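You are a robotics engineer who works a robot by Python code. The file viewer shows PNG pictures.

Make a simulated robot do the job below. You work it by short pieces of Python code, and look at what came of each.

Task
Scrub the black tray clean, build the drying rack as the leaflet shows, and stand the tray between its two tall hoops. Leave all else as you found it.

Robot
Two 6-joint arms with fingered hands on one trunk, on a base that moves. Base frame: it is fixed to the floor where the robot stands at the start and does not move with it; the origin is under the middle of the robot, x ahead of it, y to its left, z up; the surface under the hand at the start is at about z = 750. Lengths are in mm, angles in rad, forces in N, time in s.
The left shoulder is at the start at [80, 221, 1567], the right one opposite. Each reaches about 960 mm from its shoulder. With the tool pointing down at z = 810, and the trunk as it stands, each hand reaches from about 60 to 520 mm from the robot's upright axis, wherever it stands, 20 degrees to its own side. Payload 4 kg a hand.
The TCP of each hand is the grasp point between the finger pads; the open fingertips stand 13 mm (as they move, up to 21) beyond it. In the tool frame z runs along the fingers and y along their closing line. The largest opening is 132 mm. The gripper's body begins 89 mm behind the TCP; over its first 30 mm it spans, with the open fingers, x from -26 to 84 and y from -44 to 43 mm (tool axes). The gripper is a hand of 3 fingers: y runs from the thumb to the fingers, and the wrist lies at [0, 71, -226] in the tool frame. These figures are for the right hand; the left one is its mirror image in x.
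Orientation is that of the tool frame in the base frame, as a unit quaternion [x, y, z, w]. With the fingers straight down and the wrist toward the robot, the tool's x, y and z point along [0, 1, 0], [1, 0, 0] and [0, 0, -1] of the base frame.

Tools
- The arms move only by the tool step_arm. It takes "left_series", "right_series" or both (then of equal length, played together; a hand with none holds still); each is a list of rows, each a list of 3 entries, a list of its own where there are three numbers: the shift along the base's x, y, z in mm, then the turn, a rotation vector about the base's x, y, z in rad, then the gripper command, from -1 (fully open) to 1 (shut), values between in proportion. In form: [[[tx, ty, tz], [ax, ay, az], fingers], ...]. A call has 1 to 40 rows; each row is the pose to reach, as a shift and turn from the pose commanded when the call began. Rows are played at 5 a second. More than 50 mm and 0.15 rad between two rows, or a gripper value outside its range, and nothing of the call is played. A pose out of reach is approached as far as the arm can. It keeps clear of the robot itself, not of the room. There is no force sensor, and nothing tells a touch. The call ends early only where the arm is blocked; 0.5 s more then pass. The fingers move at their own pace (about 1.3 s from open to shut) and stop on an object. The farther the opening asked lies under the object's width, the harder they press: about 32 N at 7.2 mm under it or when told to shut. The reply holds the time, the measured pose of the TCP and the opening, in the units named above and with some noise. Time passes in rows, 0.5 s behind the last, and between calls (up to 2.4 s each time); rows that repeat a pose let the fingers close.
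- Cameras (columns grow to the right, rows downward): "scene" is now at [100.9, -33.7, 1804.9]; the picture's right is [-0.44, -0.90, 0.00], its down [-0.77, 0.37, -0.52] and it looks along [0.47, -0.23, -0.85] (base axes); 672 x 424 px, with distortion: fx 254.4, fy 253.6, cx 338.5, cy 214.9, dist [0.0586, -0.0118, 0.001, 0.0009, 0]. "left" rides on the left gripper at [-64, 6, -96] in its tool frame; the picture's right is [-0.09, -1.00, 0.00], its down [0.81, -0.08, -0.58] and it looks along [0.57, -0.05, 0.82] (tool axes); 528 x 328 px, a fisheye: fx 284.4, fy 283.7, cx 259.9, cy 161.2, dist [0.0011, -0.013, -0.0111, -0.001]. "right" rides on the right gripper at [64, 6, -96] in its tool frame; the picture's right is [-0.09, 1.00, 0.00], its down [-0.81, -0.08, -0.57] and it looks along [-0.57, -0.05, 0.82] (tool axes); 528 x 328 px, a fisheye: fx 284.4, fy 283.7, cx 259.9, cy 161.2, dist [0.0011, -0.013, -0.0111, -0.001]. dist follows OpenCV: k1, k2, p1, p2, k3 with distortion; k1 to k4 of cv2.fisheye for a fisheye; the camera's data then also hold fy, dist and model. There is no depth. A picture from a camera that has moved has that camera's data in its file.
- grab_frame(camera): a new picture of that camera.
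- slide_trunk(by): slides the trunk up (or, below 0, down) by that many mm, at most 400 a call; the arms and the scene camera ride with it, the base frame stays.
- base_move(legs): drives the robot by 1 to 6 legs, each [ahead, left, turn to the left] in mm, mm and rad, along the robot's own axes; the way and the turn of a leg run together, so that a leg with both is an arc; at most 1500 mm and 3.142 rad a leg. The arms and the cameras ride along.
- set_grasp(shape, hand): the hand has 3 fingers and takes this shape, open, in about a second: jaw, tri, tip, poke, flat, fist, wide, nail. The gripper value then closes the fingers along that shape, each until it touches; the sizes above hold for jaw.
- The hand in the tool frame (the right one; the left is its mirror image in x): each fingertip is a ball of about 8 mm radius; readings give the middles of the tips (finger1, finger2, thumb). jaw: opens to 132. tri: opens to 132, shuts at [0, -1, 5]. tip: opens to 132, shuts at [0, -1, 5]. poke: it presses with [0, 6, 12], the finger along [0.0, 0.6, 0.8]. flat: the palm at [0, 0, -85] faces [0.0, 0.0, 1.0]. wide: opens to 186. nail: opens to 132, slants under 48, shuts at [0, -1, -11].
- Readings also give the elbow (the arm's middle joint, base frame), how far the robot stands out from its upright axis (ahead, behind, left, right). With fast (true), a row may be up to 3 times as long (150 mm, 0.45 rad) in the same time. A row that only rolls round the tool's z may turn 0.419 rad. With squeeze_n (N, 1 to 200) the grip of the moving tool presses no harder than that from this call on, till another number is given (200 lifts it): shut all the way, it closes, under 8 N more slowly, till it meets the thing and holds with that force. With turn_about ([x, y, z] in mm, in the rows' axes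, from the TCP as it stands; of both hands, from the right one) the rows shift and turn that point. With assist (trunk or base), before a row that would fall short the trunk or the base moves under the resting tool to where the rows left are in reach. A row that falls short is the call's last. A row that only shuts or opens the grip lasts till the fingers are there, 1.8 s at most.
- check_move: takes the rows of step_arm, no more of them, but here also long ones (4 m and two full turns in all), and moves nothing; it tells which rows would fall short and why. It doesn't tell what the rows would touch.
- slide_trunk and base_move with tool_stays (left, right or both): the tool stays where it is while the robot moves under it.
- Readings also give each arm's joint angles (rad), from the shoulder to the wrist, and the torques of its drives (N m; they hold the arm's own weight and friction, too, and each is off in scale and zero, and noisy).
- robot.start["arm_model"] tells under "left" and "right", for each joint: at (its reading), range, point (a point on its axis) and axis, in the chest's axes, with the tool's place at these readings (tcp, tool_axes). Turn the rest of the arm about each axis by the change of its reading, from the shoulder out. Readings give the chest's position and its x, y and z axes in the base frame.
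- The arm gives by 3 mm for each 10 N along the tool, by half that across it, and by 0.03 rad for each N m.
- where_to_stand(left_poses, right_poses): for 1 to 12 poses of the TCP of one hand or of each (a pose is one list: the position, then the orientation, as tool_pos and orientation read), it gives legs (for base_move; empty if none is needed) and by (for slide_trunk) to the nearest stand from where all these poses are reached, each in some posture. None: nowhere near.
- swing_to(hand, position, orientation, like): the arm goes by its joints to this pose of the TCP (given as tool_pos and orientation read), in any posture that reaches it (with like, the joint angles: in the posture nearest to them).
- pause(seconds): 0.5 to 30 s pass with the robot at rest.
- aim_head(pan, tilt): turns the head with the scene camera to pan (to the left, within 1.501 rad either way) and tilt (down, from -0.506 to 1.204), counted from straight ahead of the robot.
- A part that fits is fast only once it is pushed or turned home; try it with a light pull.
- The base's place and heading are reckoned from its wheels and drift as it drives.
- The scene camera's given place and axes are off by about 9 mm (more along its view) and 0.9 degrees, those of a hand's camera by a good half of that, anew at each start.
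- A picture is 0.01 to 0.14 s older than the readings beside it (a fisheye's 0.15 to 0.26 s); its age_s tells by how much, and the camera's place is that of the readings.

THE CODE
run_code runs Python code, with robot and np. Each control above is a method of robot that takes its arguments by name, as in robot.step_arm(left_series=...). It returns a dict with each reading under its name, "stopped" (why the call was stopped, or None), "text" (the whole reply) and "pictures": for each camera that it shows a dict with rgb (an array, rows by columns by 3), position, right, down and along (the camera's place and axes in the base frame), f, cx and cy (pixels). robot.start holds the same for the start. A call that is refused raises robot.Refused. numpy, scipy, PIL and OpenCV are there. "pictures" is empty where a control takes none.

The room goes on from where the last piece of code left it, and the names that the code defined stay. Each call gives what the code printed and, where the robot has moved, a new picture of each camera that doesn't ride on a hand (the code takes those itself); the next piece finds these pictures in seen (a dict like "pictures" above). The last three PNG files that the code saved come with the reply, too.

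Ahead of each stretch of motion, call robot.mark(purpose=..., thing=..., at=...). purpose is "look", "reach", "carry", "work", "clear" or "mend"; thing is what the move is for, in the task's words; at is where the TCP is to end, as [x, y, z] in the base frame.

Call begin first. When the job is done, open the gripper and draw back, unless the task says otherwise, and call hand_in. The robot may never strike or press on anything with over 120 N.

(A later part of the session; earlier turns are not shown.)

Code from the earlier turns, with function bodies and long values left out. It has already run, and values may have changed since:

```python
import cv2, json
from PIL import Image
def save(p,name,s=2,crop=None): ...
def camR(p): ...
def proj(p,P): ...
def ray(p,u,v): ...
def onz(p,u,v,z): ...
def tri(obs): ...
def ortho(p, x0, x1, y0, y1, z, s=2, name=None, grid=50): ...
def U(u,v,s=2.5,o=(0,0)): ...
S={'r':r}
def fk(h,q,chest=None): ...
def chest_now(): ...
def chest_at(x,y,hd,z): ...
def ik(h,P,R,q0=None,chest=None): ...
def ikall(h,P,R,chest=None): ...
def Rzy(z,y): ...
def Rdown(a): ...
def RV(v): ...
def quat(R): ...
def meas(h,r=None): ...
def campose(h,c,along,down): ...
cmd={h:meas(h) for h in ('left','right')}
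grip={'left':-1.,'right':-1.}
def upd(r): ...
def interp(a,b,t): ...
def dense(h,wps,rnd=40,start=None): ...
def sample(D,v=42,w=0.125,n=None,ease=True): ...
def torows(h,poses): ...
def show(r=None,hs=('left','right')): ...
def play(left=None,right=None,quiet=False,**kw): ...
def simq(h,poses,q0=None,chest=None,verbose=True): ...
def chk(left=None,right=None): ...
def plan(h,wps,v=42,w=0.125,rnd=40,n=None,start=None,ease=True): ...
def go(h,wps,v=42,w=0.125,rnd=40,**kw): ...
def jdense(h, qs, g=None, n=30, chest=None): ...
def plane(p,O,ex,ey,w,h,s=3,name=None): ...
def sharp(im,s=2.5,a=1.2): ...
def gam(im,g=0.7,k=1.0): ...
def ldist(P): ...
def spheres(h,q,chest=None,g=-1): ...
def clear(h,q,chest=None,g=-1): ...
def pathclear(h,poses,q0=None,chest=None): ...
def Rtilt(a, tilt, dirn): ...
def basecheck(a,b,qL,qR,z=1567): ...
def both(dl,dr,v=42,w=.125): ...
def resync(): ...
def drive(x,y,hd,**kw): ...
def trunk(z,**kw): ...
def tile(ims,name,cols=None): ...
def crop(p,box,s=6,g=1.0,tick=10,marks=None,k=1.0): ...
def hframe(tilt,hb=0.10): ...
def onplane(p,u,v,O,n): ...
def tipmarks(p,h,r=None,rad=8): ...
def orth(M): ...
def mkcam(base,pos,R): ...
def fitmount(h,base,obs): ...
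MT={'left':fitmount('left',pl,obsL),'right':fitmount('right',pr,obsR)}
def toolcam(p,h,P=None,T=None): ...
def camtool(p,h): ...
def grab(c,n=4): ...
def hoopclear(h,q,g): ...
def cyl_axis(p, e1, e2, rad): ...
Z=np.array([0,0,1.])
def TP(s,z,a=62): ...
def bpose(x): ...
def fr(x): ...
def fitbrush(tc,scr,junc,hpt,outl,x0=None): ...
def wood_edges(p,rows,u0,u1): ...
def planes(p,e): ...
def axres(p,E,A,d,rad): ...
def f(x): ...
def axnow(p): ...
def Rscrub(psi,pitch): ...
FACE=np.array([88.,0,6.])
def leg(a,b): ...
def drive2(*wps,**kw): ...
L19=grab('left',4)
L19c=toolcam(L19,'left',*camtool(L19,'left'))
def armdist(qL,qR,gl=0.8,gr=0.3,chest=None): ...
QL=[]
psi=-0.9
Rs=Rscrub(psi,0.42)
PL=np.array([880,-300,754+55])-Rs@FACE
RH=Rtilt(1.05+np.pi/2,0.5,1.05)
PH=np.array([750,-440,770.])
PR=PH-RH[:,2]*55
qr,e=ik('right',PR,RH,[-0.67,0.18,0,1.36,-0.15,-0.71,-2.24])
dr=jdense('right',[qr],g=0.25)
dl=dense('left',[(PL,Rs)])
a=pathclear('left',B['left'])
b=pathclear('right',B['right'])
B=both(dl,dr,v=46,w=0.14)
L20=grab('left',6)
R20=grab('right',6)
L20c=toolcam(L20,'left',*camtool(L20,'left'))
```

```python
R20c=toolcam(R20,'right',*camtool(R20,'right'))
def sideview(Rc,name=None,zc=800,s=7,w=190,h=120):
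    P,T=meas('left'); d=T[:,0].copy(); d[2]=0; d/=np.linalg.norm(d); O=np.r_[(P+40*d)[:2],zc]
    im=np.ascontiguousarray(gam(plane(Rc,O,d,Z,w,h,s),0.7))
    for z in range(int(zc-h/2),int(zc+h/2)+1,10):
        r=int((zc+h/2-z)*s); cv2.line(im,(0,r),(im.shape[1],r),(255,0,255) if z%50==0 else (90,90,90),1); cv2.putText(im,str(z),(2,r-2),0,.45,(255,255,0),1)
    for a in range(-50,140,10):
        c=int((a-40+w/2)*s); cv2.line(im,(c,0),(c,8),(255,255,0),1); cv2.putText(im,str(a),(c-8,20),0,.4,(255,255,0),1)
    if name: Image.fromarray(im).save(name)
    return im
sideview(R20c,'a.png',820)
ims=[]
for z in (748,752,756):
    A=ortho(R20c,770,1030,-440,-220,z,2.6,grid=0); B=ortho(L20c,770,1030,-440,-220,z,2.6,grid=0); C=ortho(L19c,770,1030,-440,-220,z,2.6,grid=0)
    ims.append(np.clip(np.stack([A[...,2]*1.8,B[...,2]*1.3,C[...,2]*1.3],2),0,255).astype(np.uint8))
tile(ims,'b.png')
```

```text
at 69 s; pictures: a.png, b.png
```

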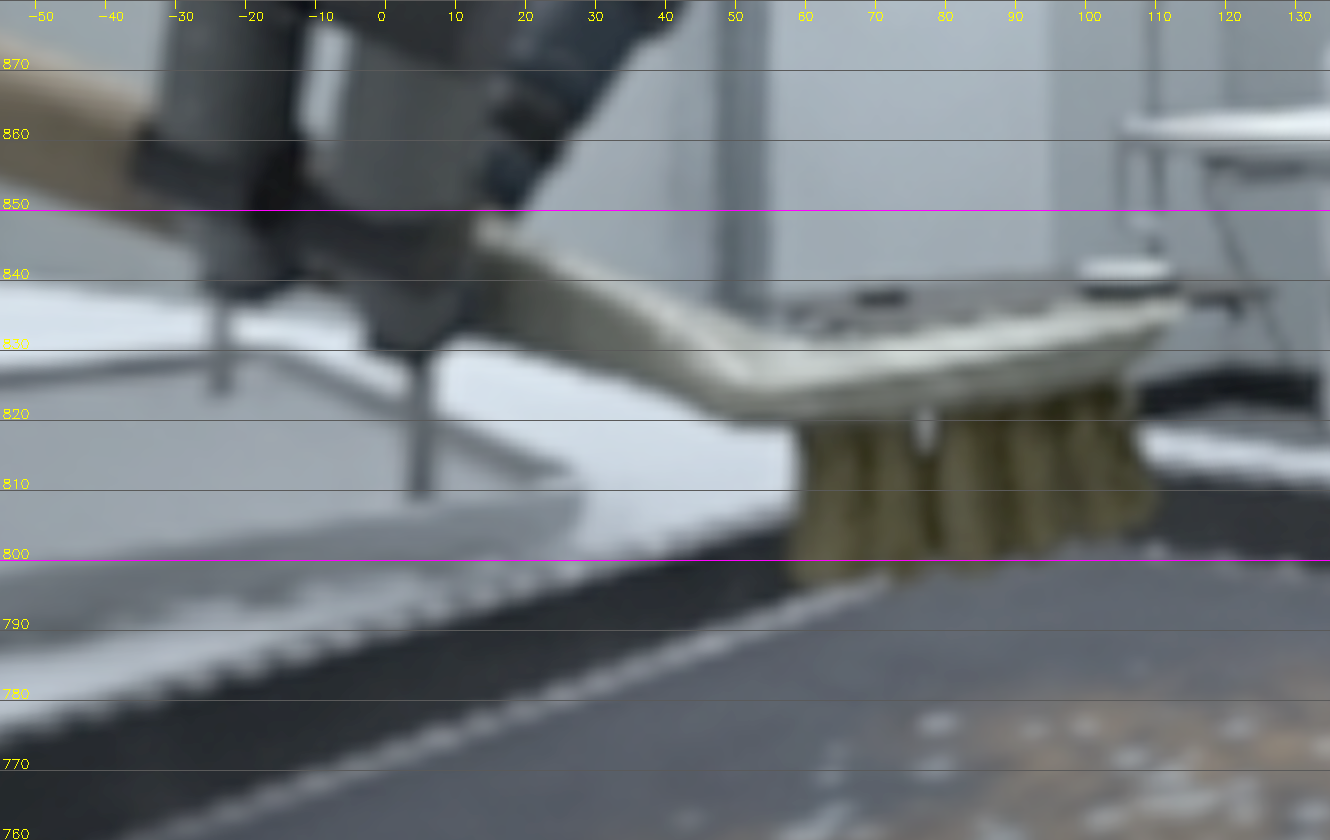

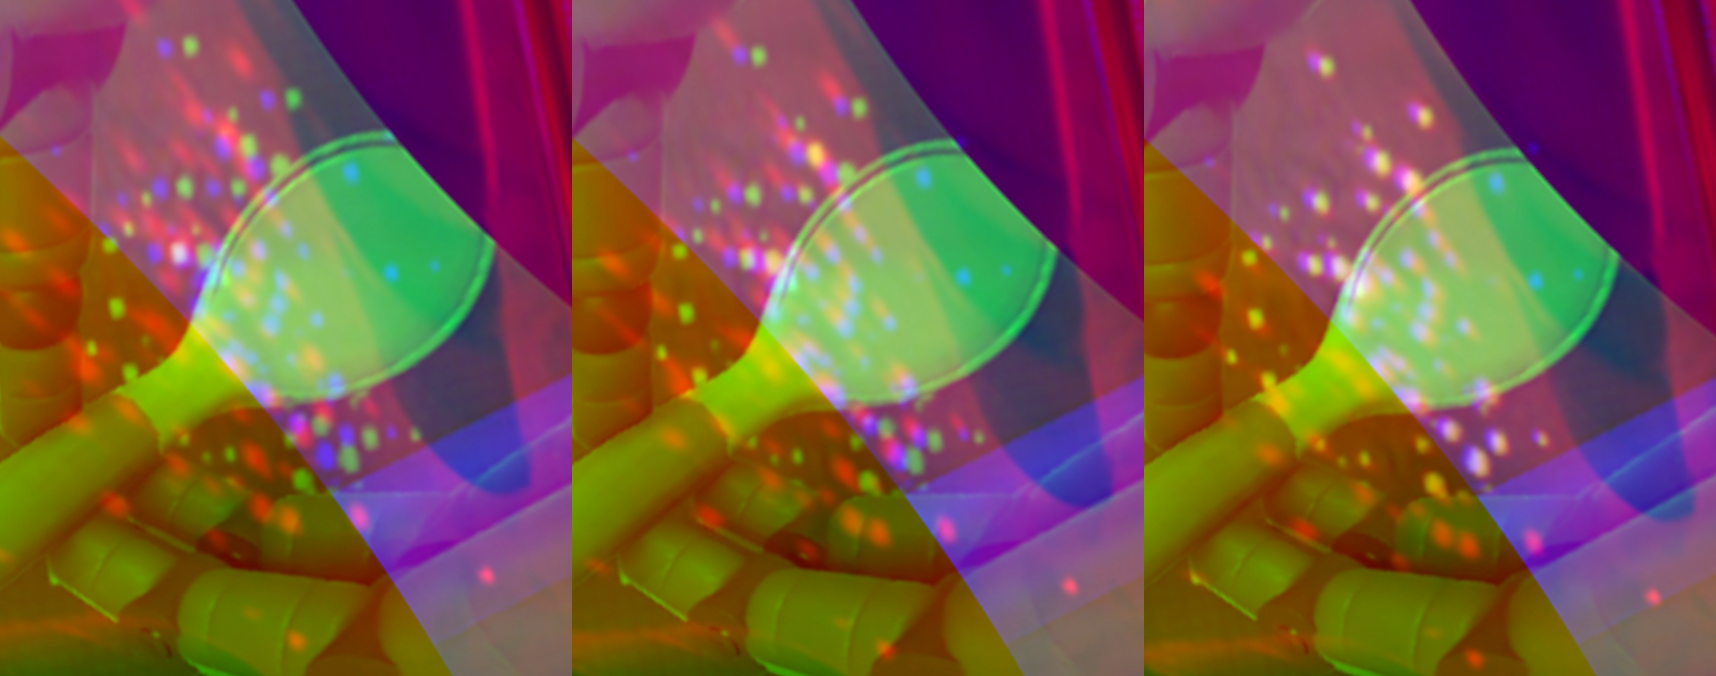

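```python
FACE=np.array([93.,0,9.]); Rs=Rscrub(psi,0.56); ZF=757.
offL=camtool(L20,'left')[0]-cmd['left'][0]; print(offL)
def BP(x,y,dz): return np.array([x,y,ZF+dz])-Rs@FACE-offL
PH=np.array([752,-438,772.])
robot.mark(purpose='work',thing='black tray',at=BP(860,-300,0).tolist())
B=both(dense('left',[(BP(860,-300,12),Rs),(BP(860,-300,1),Rs)],rnd=3),dense('right',[(PH+[0,0,10],RH),(PH,RH)],rnd=3),v=9)
pathclear('left',B['left']); play(**B)
def look2(nm=''):
    global Lx,Rx,Lxc,Rxc
    Lx=grab('left',4); Rx=grab('right',4); Lxc=toolcam(Lx,'left',*camtool(Lx,'left')); Rxc=toolcam(Rx,'right',*camtool(Rx,'right'))
    tile([crop(Lx,(0,0,528,328),2,.8,20),crop(Rx,(0,0,528,328),2,.7,20)],'a%s.png'%nm,1)
    print('cam-derived minus cmd',camtool(Lx,'left')[0]-cmd['left'][0],camtool(Rx,'right')[0]-cmd['right'][0],S['r']['left_fingertips'])
look2(); sideview(Rxc,'b.png',790);
```

```text
[ 2.12  1.09 -2.04]
left rows 8 worst err 0.0 max jump 0.02 end [ 0.13  0.2   0.    1.47 -0.84 -1.62 -2.36] min [ 0.13  0.19  0.    1.47 -0.84 -1.64 -2.4 ] max [ 0.18  0.2   0.    1.6  -0.76 -1.61 -2.36]
  clear {'leaf': 77, 'red': 732, 'blue': 729}
NOTE ["left joints allow a turn about the tool's z of: [0.524, -0.698]", "right joints allow a turn about the tool's z of: [5.585, -0.524]"]
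left t 71.5 pos [ 809.7 -239.1  811.4] err [-0.13  1.44 -1.12] rot [-0.005, 0.003, -0.002] gap 21.0 q [ 0.14  0.2   0.    1.48 -0.83 -1.62 -2.37] tq [-0.17 10.06  0.59  5.15 -0.81  0.05 -0.1 ]
right t 71.5 pos [ 753.  -437.2  773. ] err [1.  0.8 1. ] rot [0.004, 0.003, -0.002] gap 48.9 q [-0.71  0.23  0.    1.32 -0.25 -0.74 -2.1 ] tq [-1.13 12.39  0.58  6.25 -0.27  0.2  -0.22]
cam-derived minus cmd [ 1.59  2.09 -2.59] [0.28 1.37 0.91] [[-12.0, 14.7, 3.2], [12.2, 14.9, 3.2], [0.3, -15.3, 2.3]]
at 72 s; pictures: scene, a.png, b.png
```

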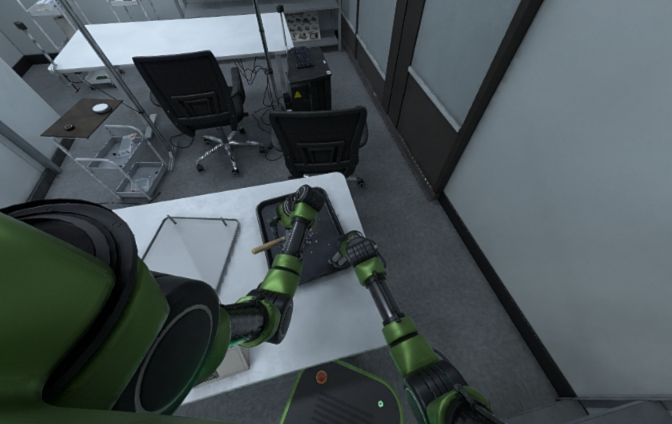

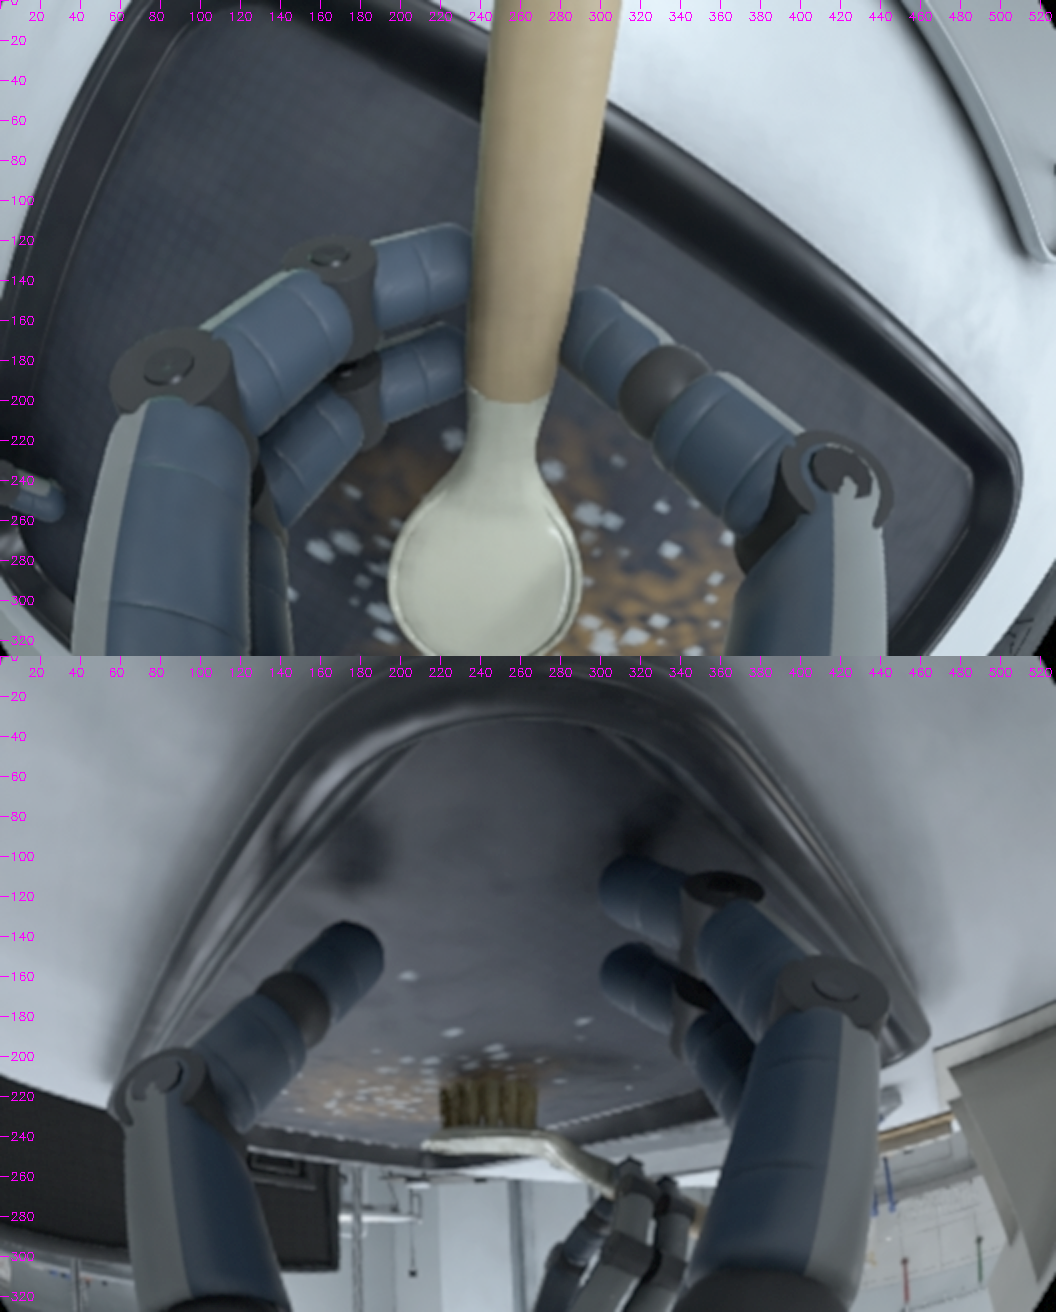

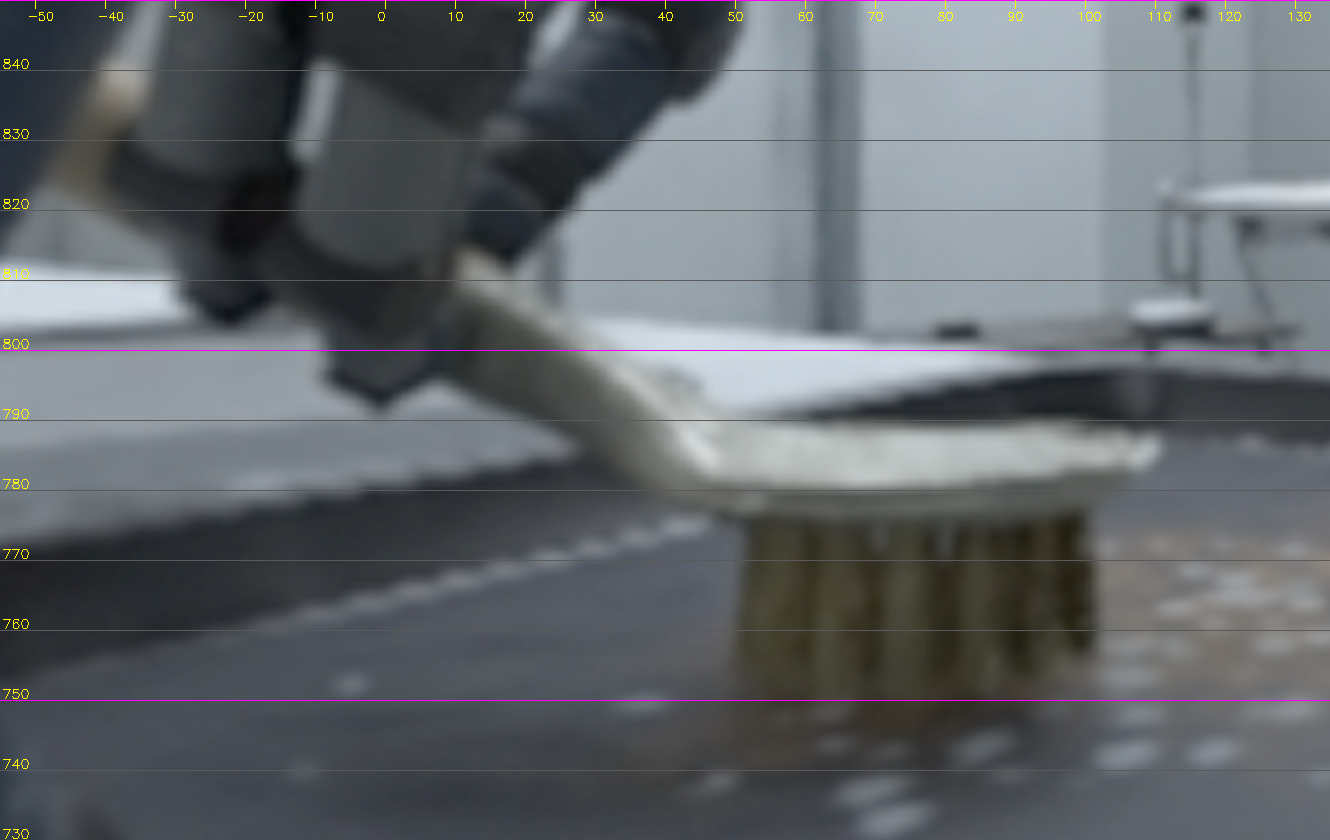

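```python
dv=np.array([np.cos(psi),np.sin(psi)]); nv=np.array([-np.sin(psi),np.cos(psi)])
def scrub(pts,dz,v=25,rnd=6):
    wps=[(BP(x,y,dz),Rs) for x,y in pts]; out=[]; st=None
    for w in wps:
        seg=plan('left',[w],v=v,start=st,ease=False); out+=seg; st=seg[-1]
    return out
c=np.array([860,-300.])
pts=[c,c+38*dv,c-30*dv,c+38*dv+5*nv,c-30*dv+10*nv,c+38*dv+15*nv,c-30*dv+20*nv,c+38*dv+25*nv,c-30*dv+35*nv]
ps=scrub(pts,-3.5); pathclear('left',ps)
play(left=ps); look2(); sideview(Rxc,'b.png',790);
```

```text
left rows 24 worst err 0.0 max jump 0.09 end [ 0.23  0.19  0.    1.47 -0.83 -1.54 -2.42] min [ 0.09  0.13  0.    1.26 -0.84 -1.62 -2.42] max [ 0.23  0.34  0.    1.54 -0.83 -1.54 -2.3 ]
  clear {'leaf': 67, 'red': 701, 'blue': 703}
NOTE ["left joints allow a turn about the tool's z of: [0.524, -0.873]"]
left t 76.9 pos [ 817.6 -193.4  807.1] err [-1.    1.89 -0.92] rot [-0.002, 0.004, -0.0] gap 21.0 q [ 0.24  0.18  0.    1.48 -0.82 -1.54 -2.43] tq [ 0.19  9.15  0.6   5.45 -0.94  0.06 -0.15]
cam-derived minus cmd [ 2.14  1.8  -0.8 ] [0.15 0.69 1.24] [[-11.7, 15.4, 4.1], [12.3, 14.9, 3.9], [0.3, -15.3, 2.3]]
at 77 s; pictures: scene, a.png, b.png
```

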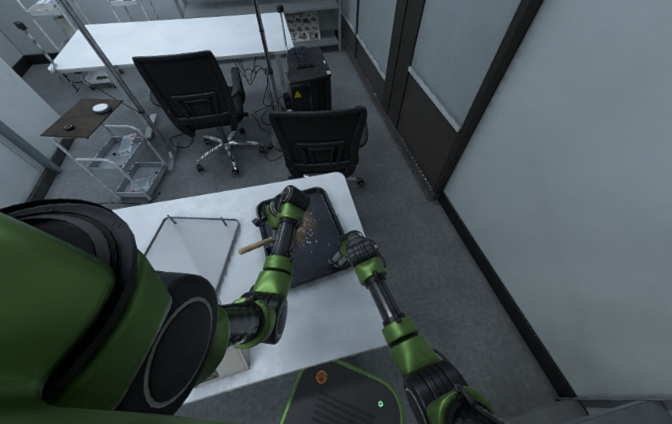

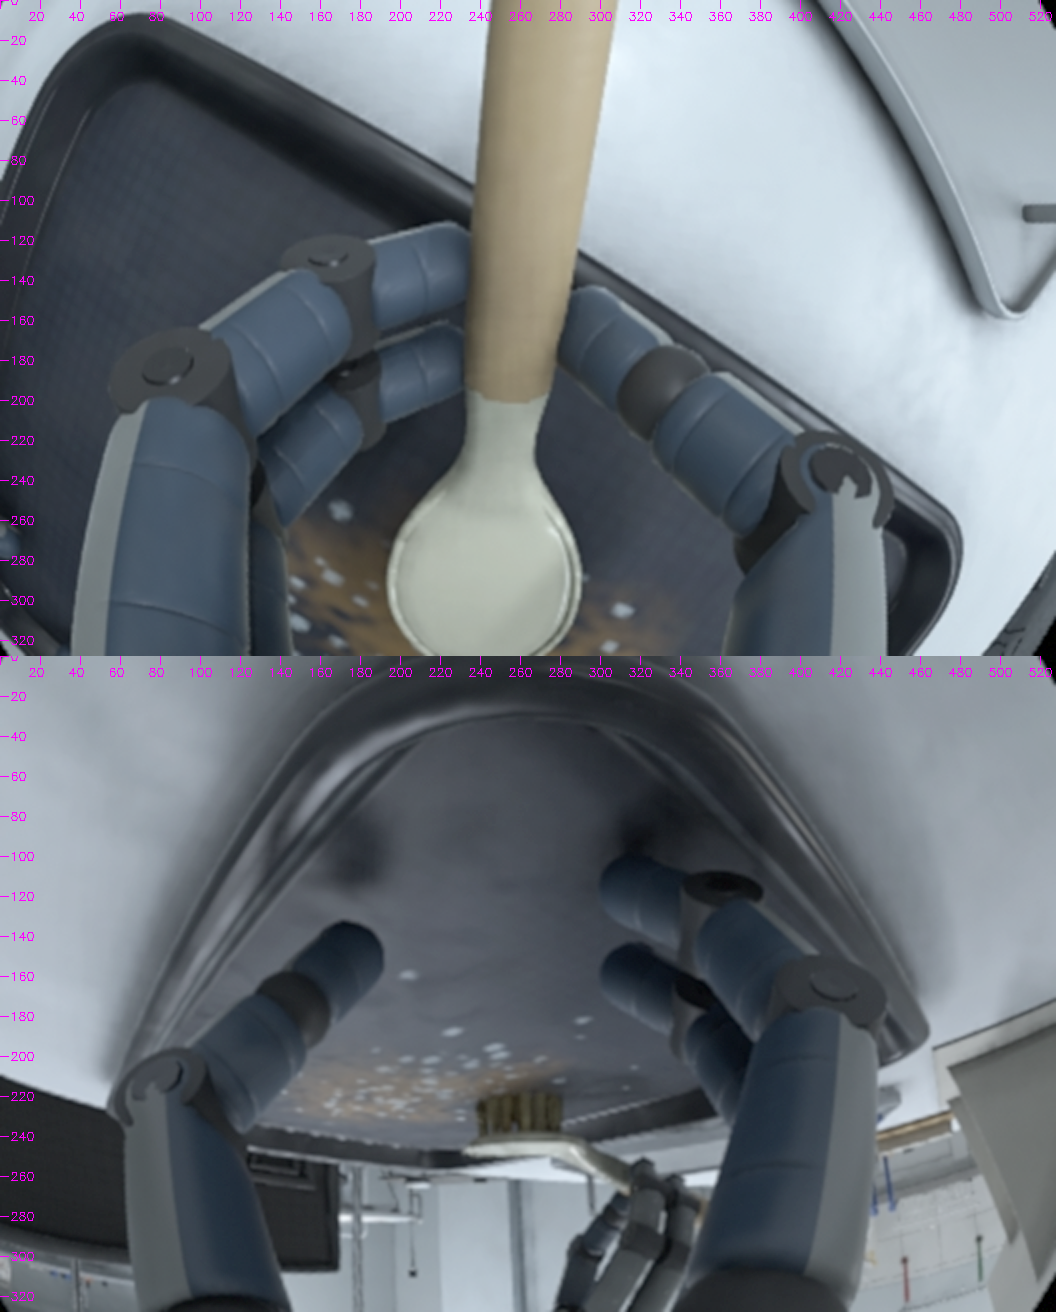

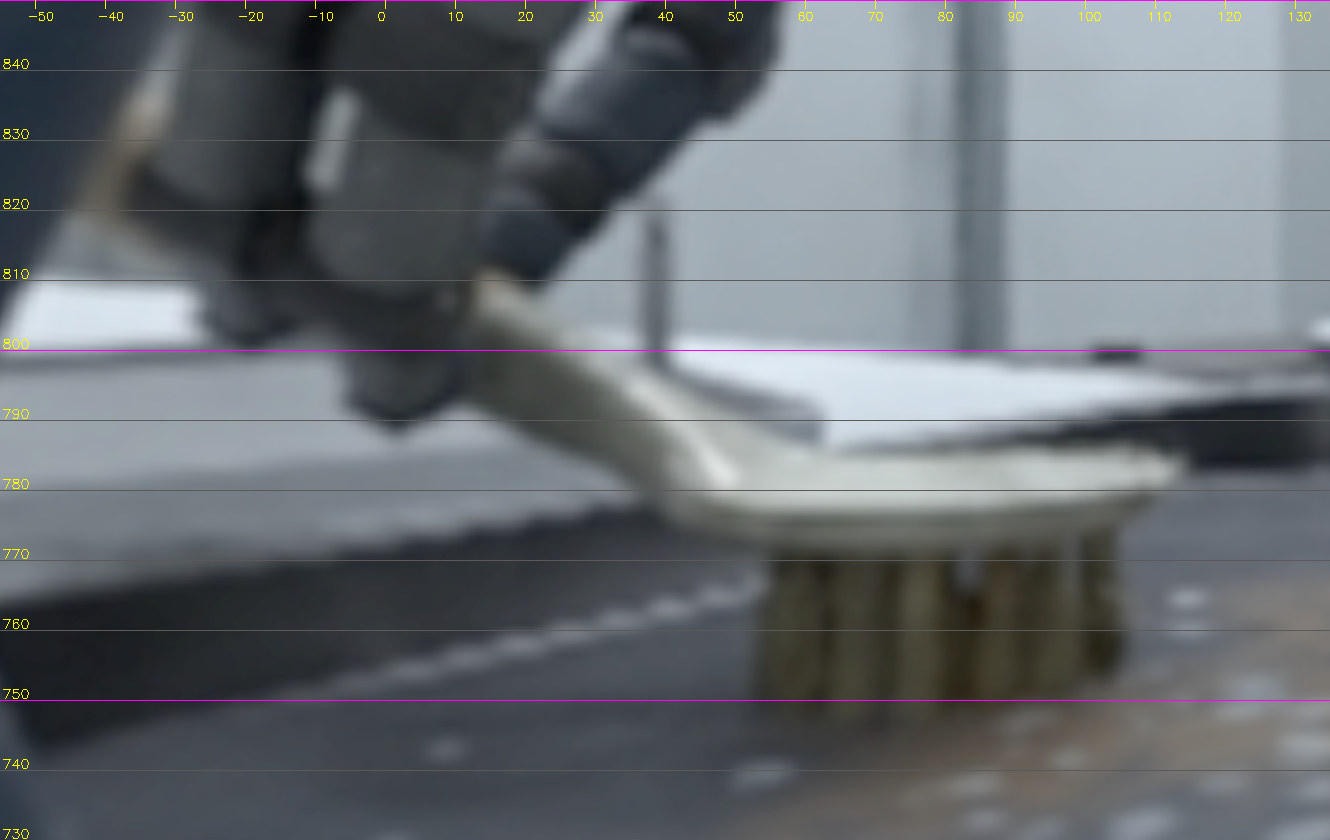

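```python
Ra=Rx; La=Lx
def headpos(p):
    g=p['rgb'].astype(float).mean(2); m=(g[240:328,185:300]>0.62*np.median(g[270:300,225:260])+0.38*np.median(g[230:236,190:200]))
    from scipy import ndimage as ndi
    m=ndi.binary_fill_holes(np.pad(m,((0,1),(0,0)),constant_values=True))[:-1]; m=ndi.binary_opening(m,iterations=6)
    w=m.sum(1); ys,xs=np.nonzero(m); return 'head area %d cx %.1f cy %.1f wmax %d w250 %d'%(m.sum(),xs.mean()+185,ys.mean()+240,w.max(),w[10])
print(headpos(L20),headpos(La))
pts=[c-30*dv+35*nv,c+38*dv+25*nv,c-30*dv+20*nv,c+38*dv+20*nv,c-30*dv+25*nv,c+38*dv+25*nv,c-30*dv+35*nv]
ps=scrub(pts,-7.5); play(left=ps); look2(); print(headpos(Lx))
tile([crop(Ra,(120,150,330,260),6,.7),crop(Rx,(120,150,330,260),6,.7)],'b.png',1); sideview(Rxc,'c.png',790);
```

```text
head area 7154 cx 243.3 cy 285.4 wmax 99 w250 62 head area 7119 cx 242.5 cy 285.6 wmax 97 w250 63
NOTE ["left joints allow a turn about the tool's z of: [0.524, -0.873]"]
left t 81.3 pos [ 819.4 -195.2  803.4] err [ 0.8   0.09 -0.62] rot [-0.004, 0.002, 0.002] gap 21.3 q [ 0.24  0.18  0.    1.47 -0.82 -1.53 -2.42] tq [-0.04  8.63  0.57  4.93 -0.84 -0.02 -0.15]
cam-derived minus cmd [ 2.82  0.28 -1.26] [0.3  0.57 0.96] [[-11.7, 15.4, 4.1], [12.3, 14.9, 3.9], [0.3, -15.3, 2.3]]
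head area 7156 cx 241.9 cy 288.0 wmax 99 w250 51
at 81 s; pictures: scene, a.png, b.png, c.png
```

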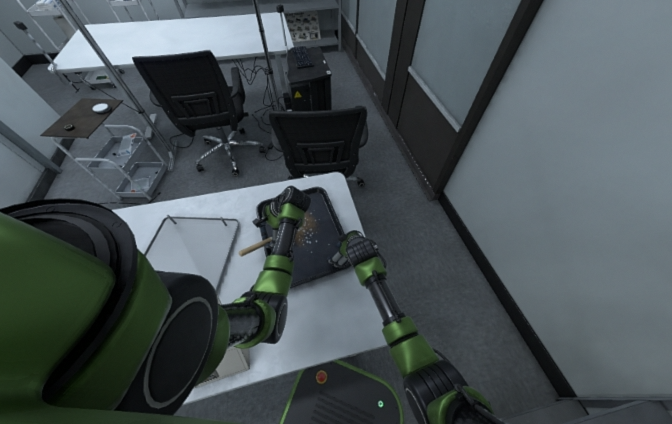

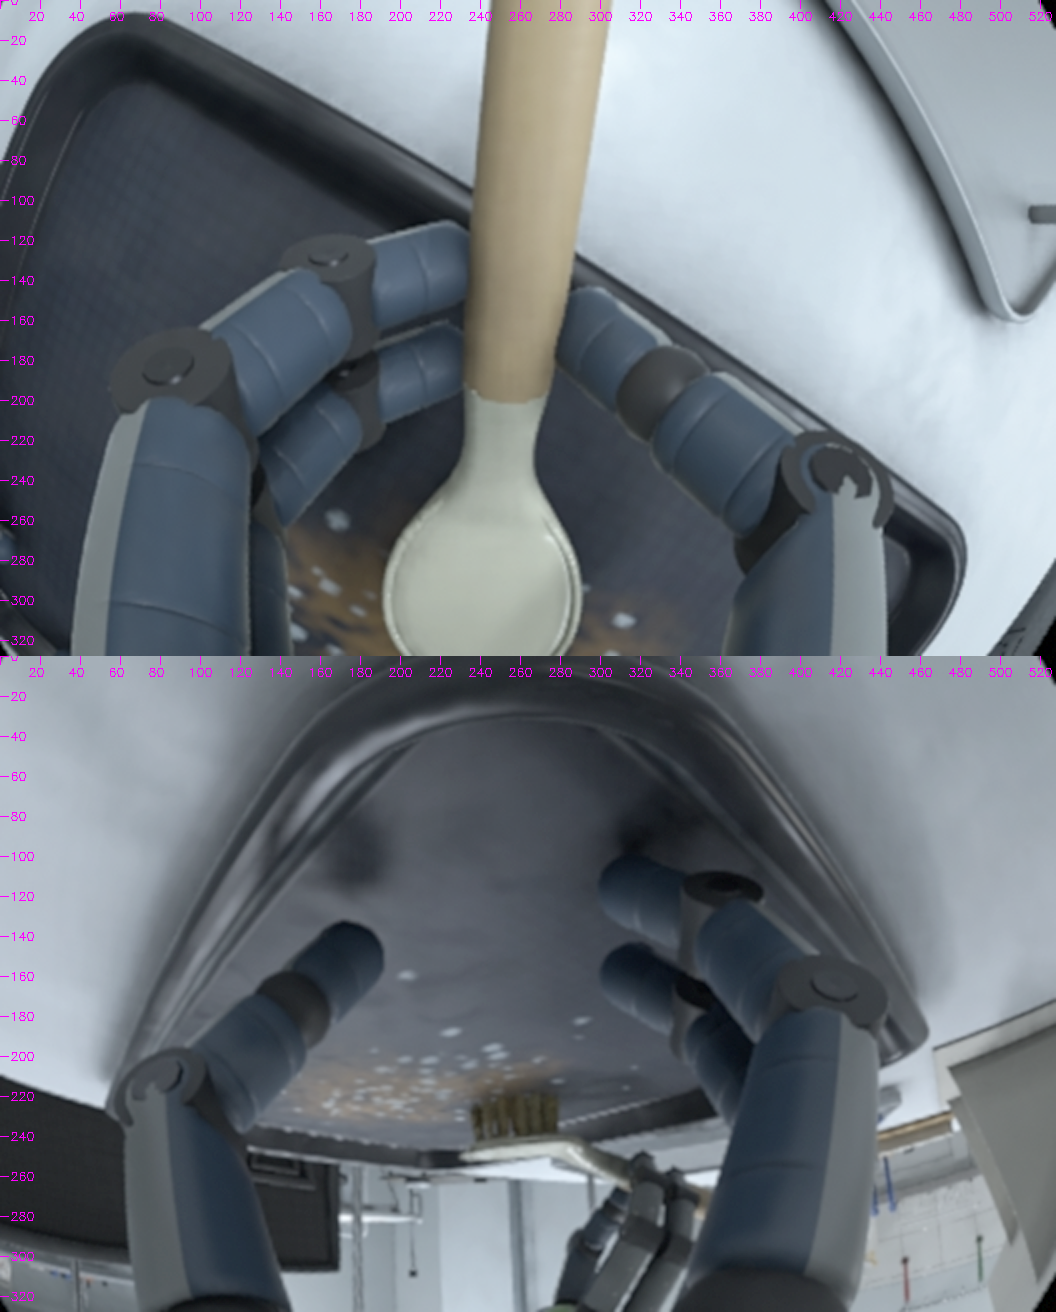

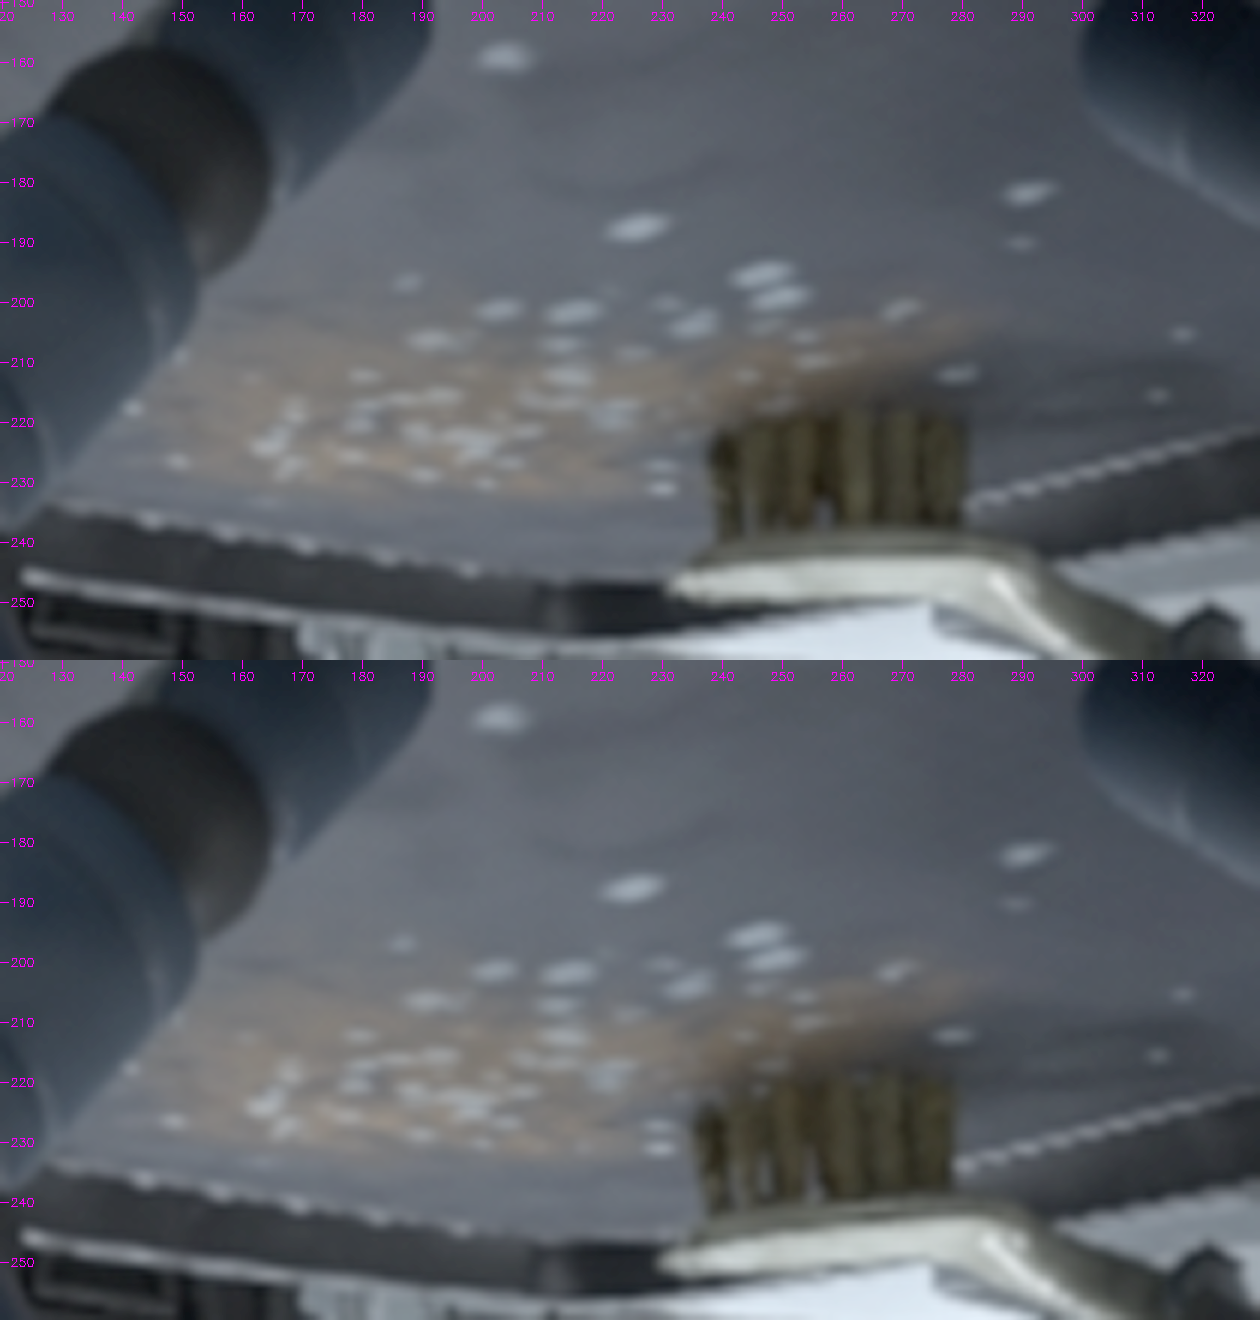

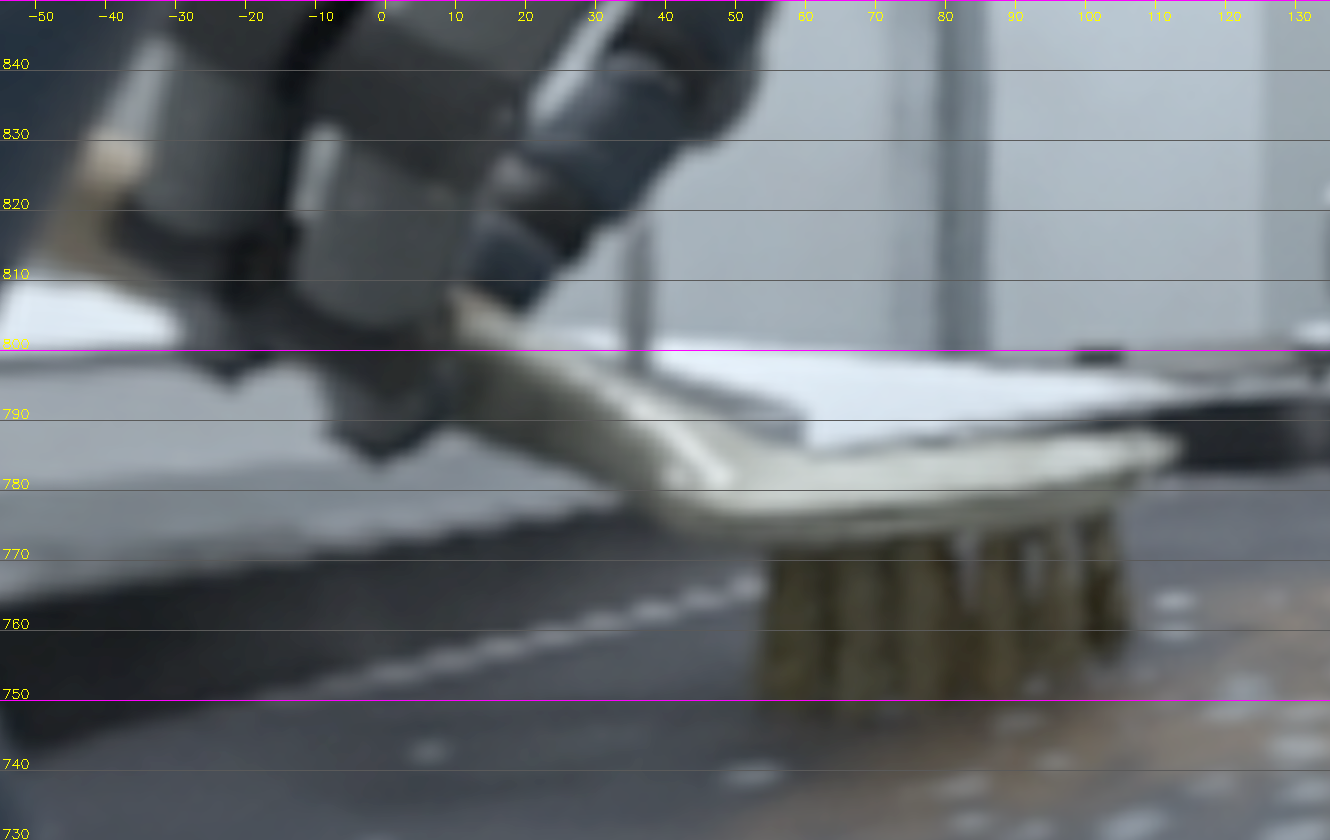

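```python
Rx=grab('right',12); Rxc=toolcam(Rx,'right',*camtool(Rx,'right'))
def align(a,b,box):
    x0,y0,x1,y1=box; A=a[y0:y1,x0:x1].astype(np.float32).mean(2); B=b[y0:y1,x0:x1].astype(np.float32).mean(2)
    W=np.eye(2,3,dtype=np.float32); _,W=cv2.findTransformECC(A,B,W,cv2.MOTION_TRANSLATION,(3,100,1e-6),None,1)
    return cv2.warpAffine(b,W,(b.shape[1],b.shape[0]),flags=cv2.INTER_CUBIC|cv2.WARP_INVERSE_MAP),W[:,2]
b,sh=align(Ra['rgb'],Rx['rgb'],(160,180,232,235)); print(sh)
d=Ra['rgb'].astype(float)-b.astype(float)*Ra['rgb'][170:190,160:300].mean()/b[170:190,160:300].mean()
tile([crop(Ra,(150,180,300,245),9,.9,k=1.4),crop(b,(150,180,300,245),9,.9,k=1.4),crop(np.clip(128+6*d,0,255).astype(np.uint8),(150,180,300,245),9)],'a.png',1)
print(robot.check_move(left_series=[[[0,0,0],[0,0,0],grip['left']]])['text'])
```

```text
[-0.63  0.11]
every row is in reach
left fingertips at the last pose, as now bent (base frame): [[799.0, -193.0, 805.0], [812.0, -210.0, 793.0], [830.0, -183.0, 801.0]]
at 81 s; pictures: scene, a.png
```

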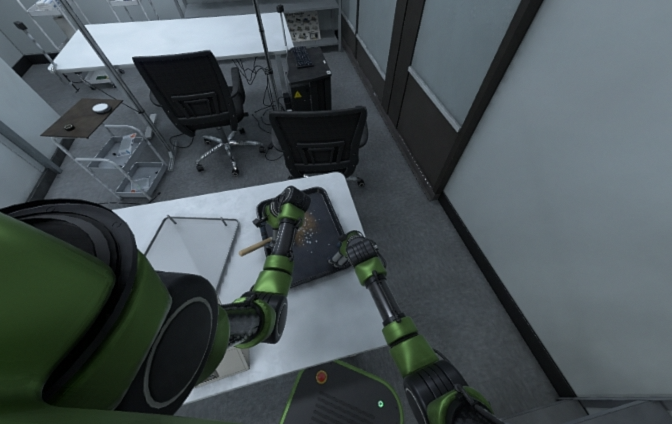

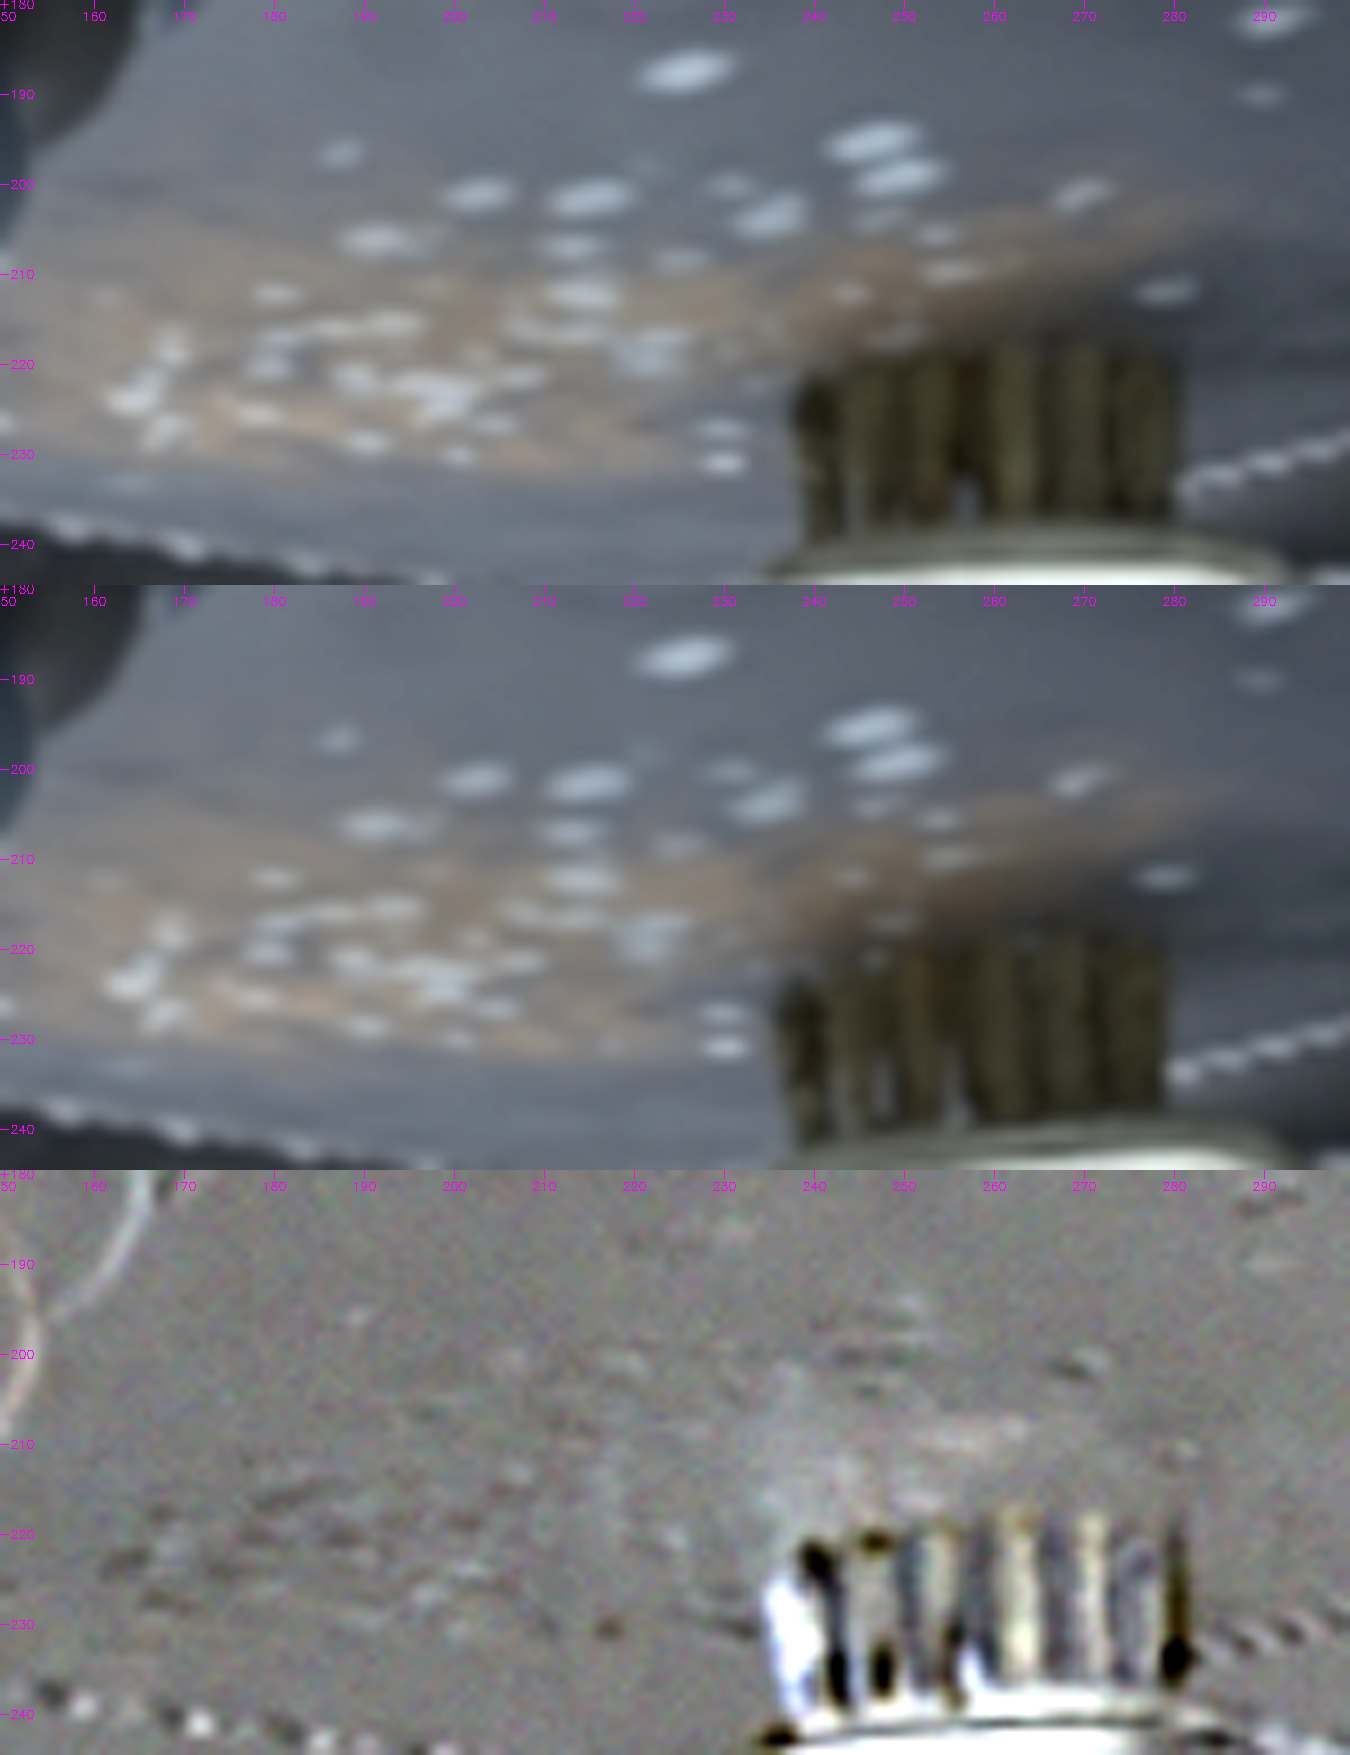

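```python
Lx=grab('left',10)
def shift(a,b,box):
    x0,y0,x1,y1=box; A=a[y0:y1,x0:x1].astype(np.float32).mean(2); B=b[y0:y1,x0:x1].astype(np.float32).mean(2)
    W=np.eye(2,3,dtype=np.float32); _,W=cv2.findTransformECC(A,B,W,cv2.MOTION_TRANSLATION,(3,100,1e-6),None,1); return W[:,2]
for n,b in dict(f1hub=(148,120,185,140),f1pad=(200,120,228,148),f2pad=(200,172,226,198),f2hub=(165,176,190,195),thumb=(288,152,325,185),junction=(238,190,270,210)).items():
    print(n,shift(La['rgb'],Lx['rgb'],b))
tile([crop(La,(140,100,350,240),4.5,.7),crop(Lx,(140,100,350,240),4.5,.7)],'a.png',1) if False else tile([crop(La,(140,100,350,240),5,.7),crop(Lx,(140,100,350,240),5,.7)],'a.png',1)
```

```text
f1hub [ 0.09 -0.19]
f1pad [-0.1  -0.61]
f2pad [-0.36 -0.41]
f2hub [-0.2  -0.04]
thumb [-0.5   0.34]
junction [-1.45  0.02]
at 81 s; pictures: a.png
```

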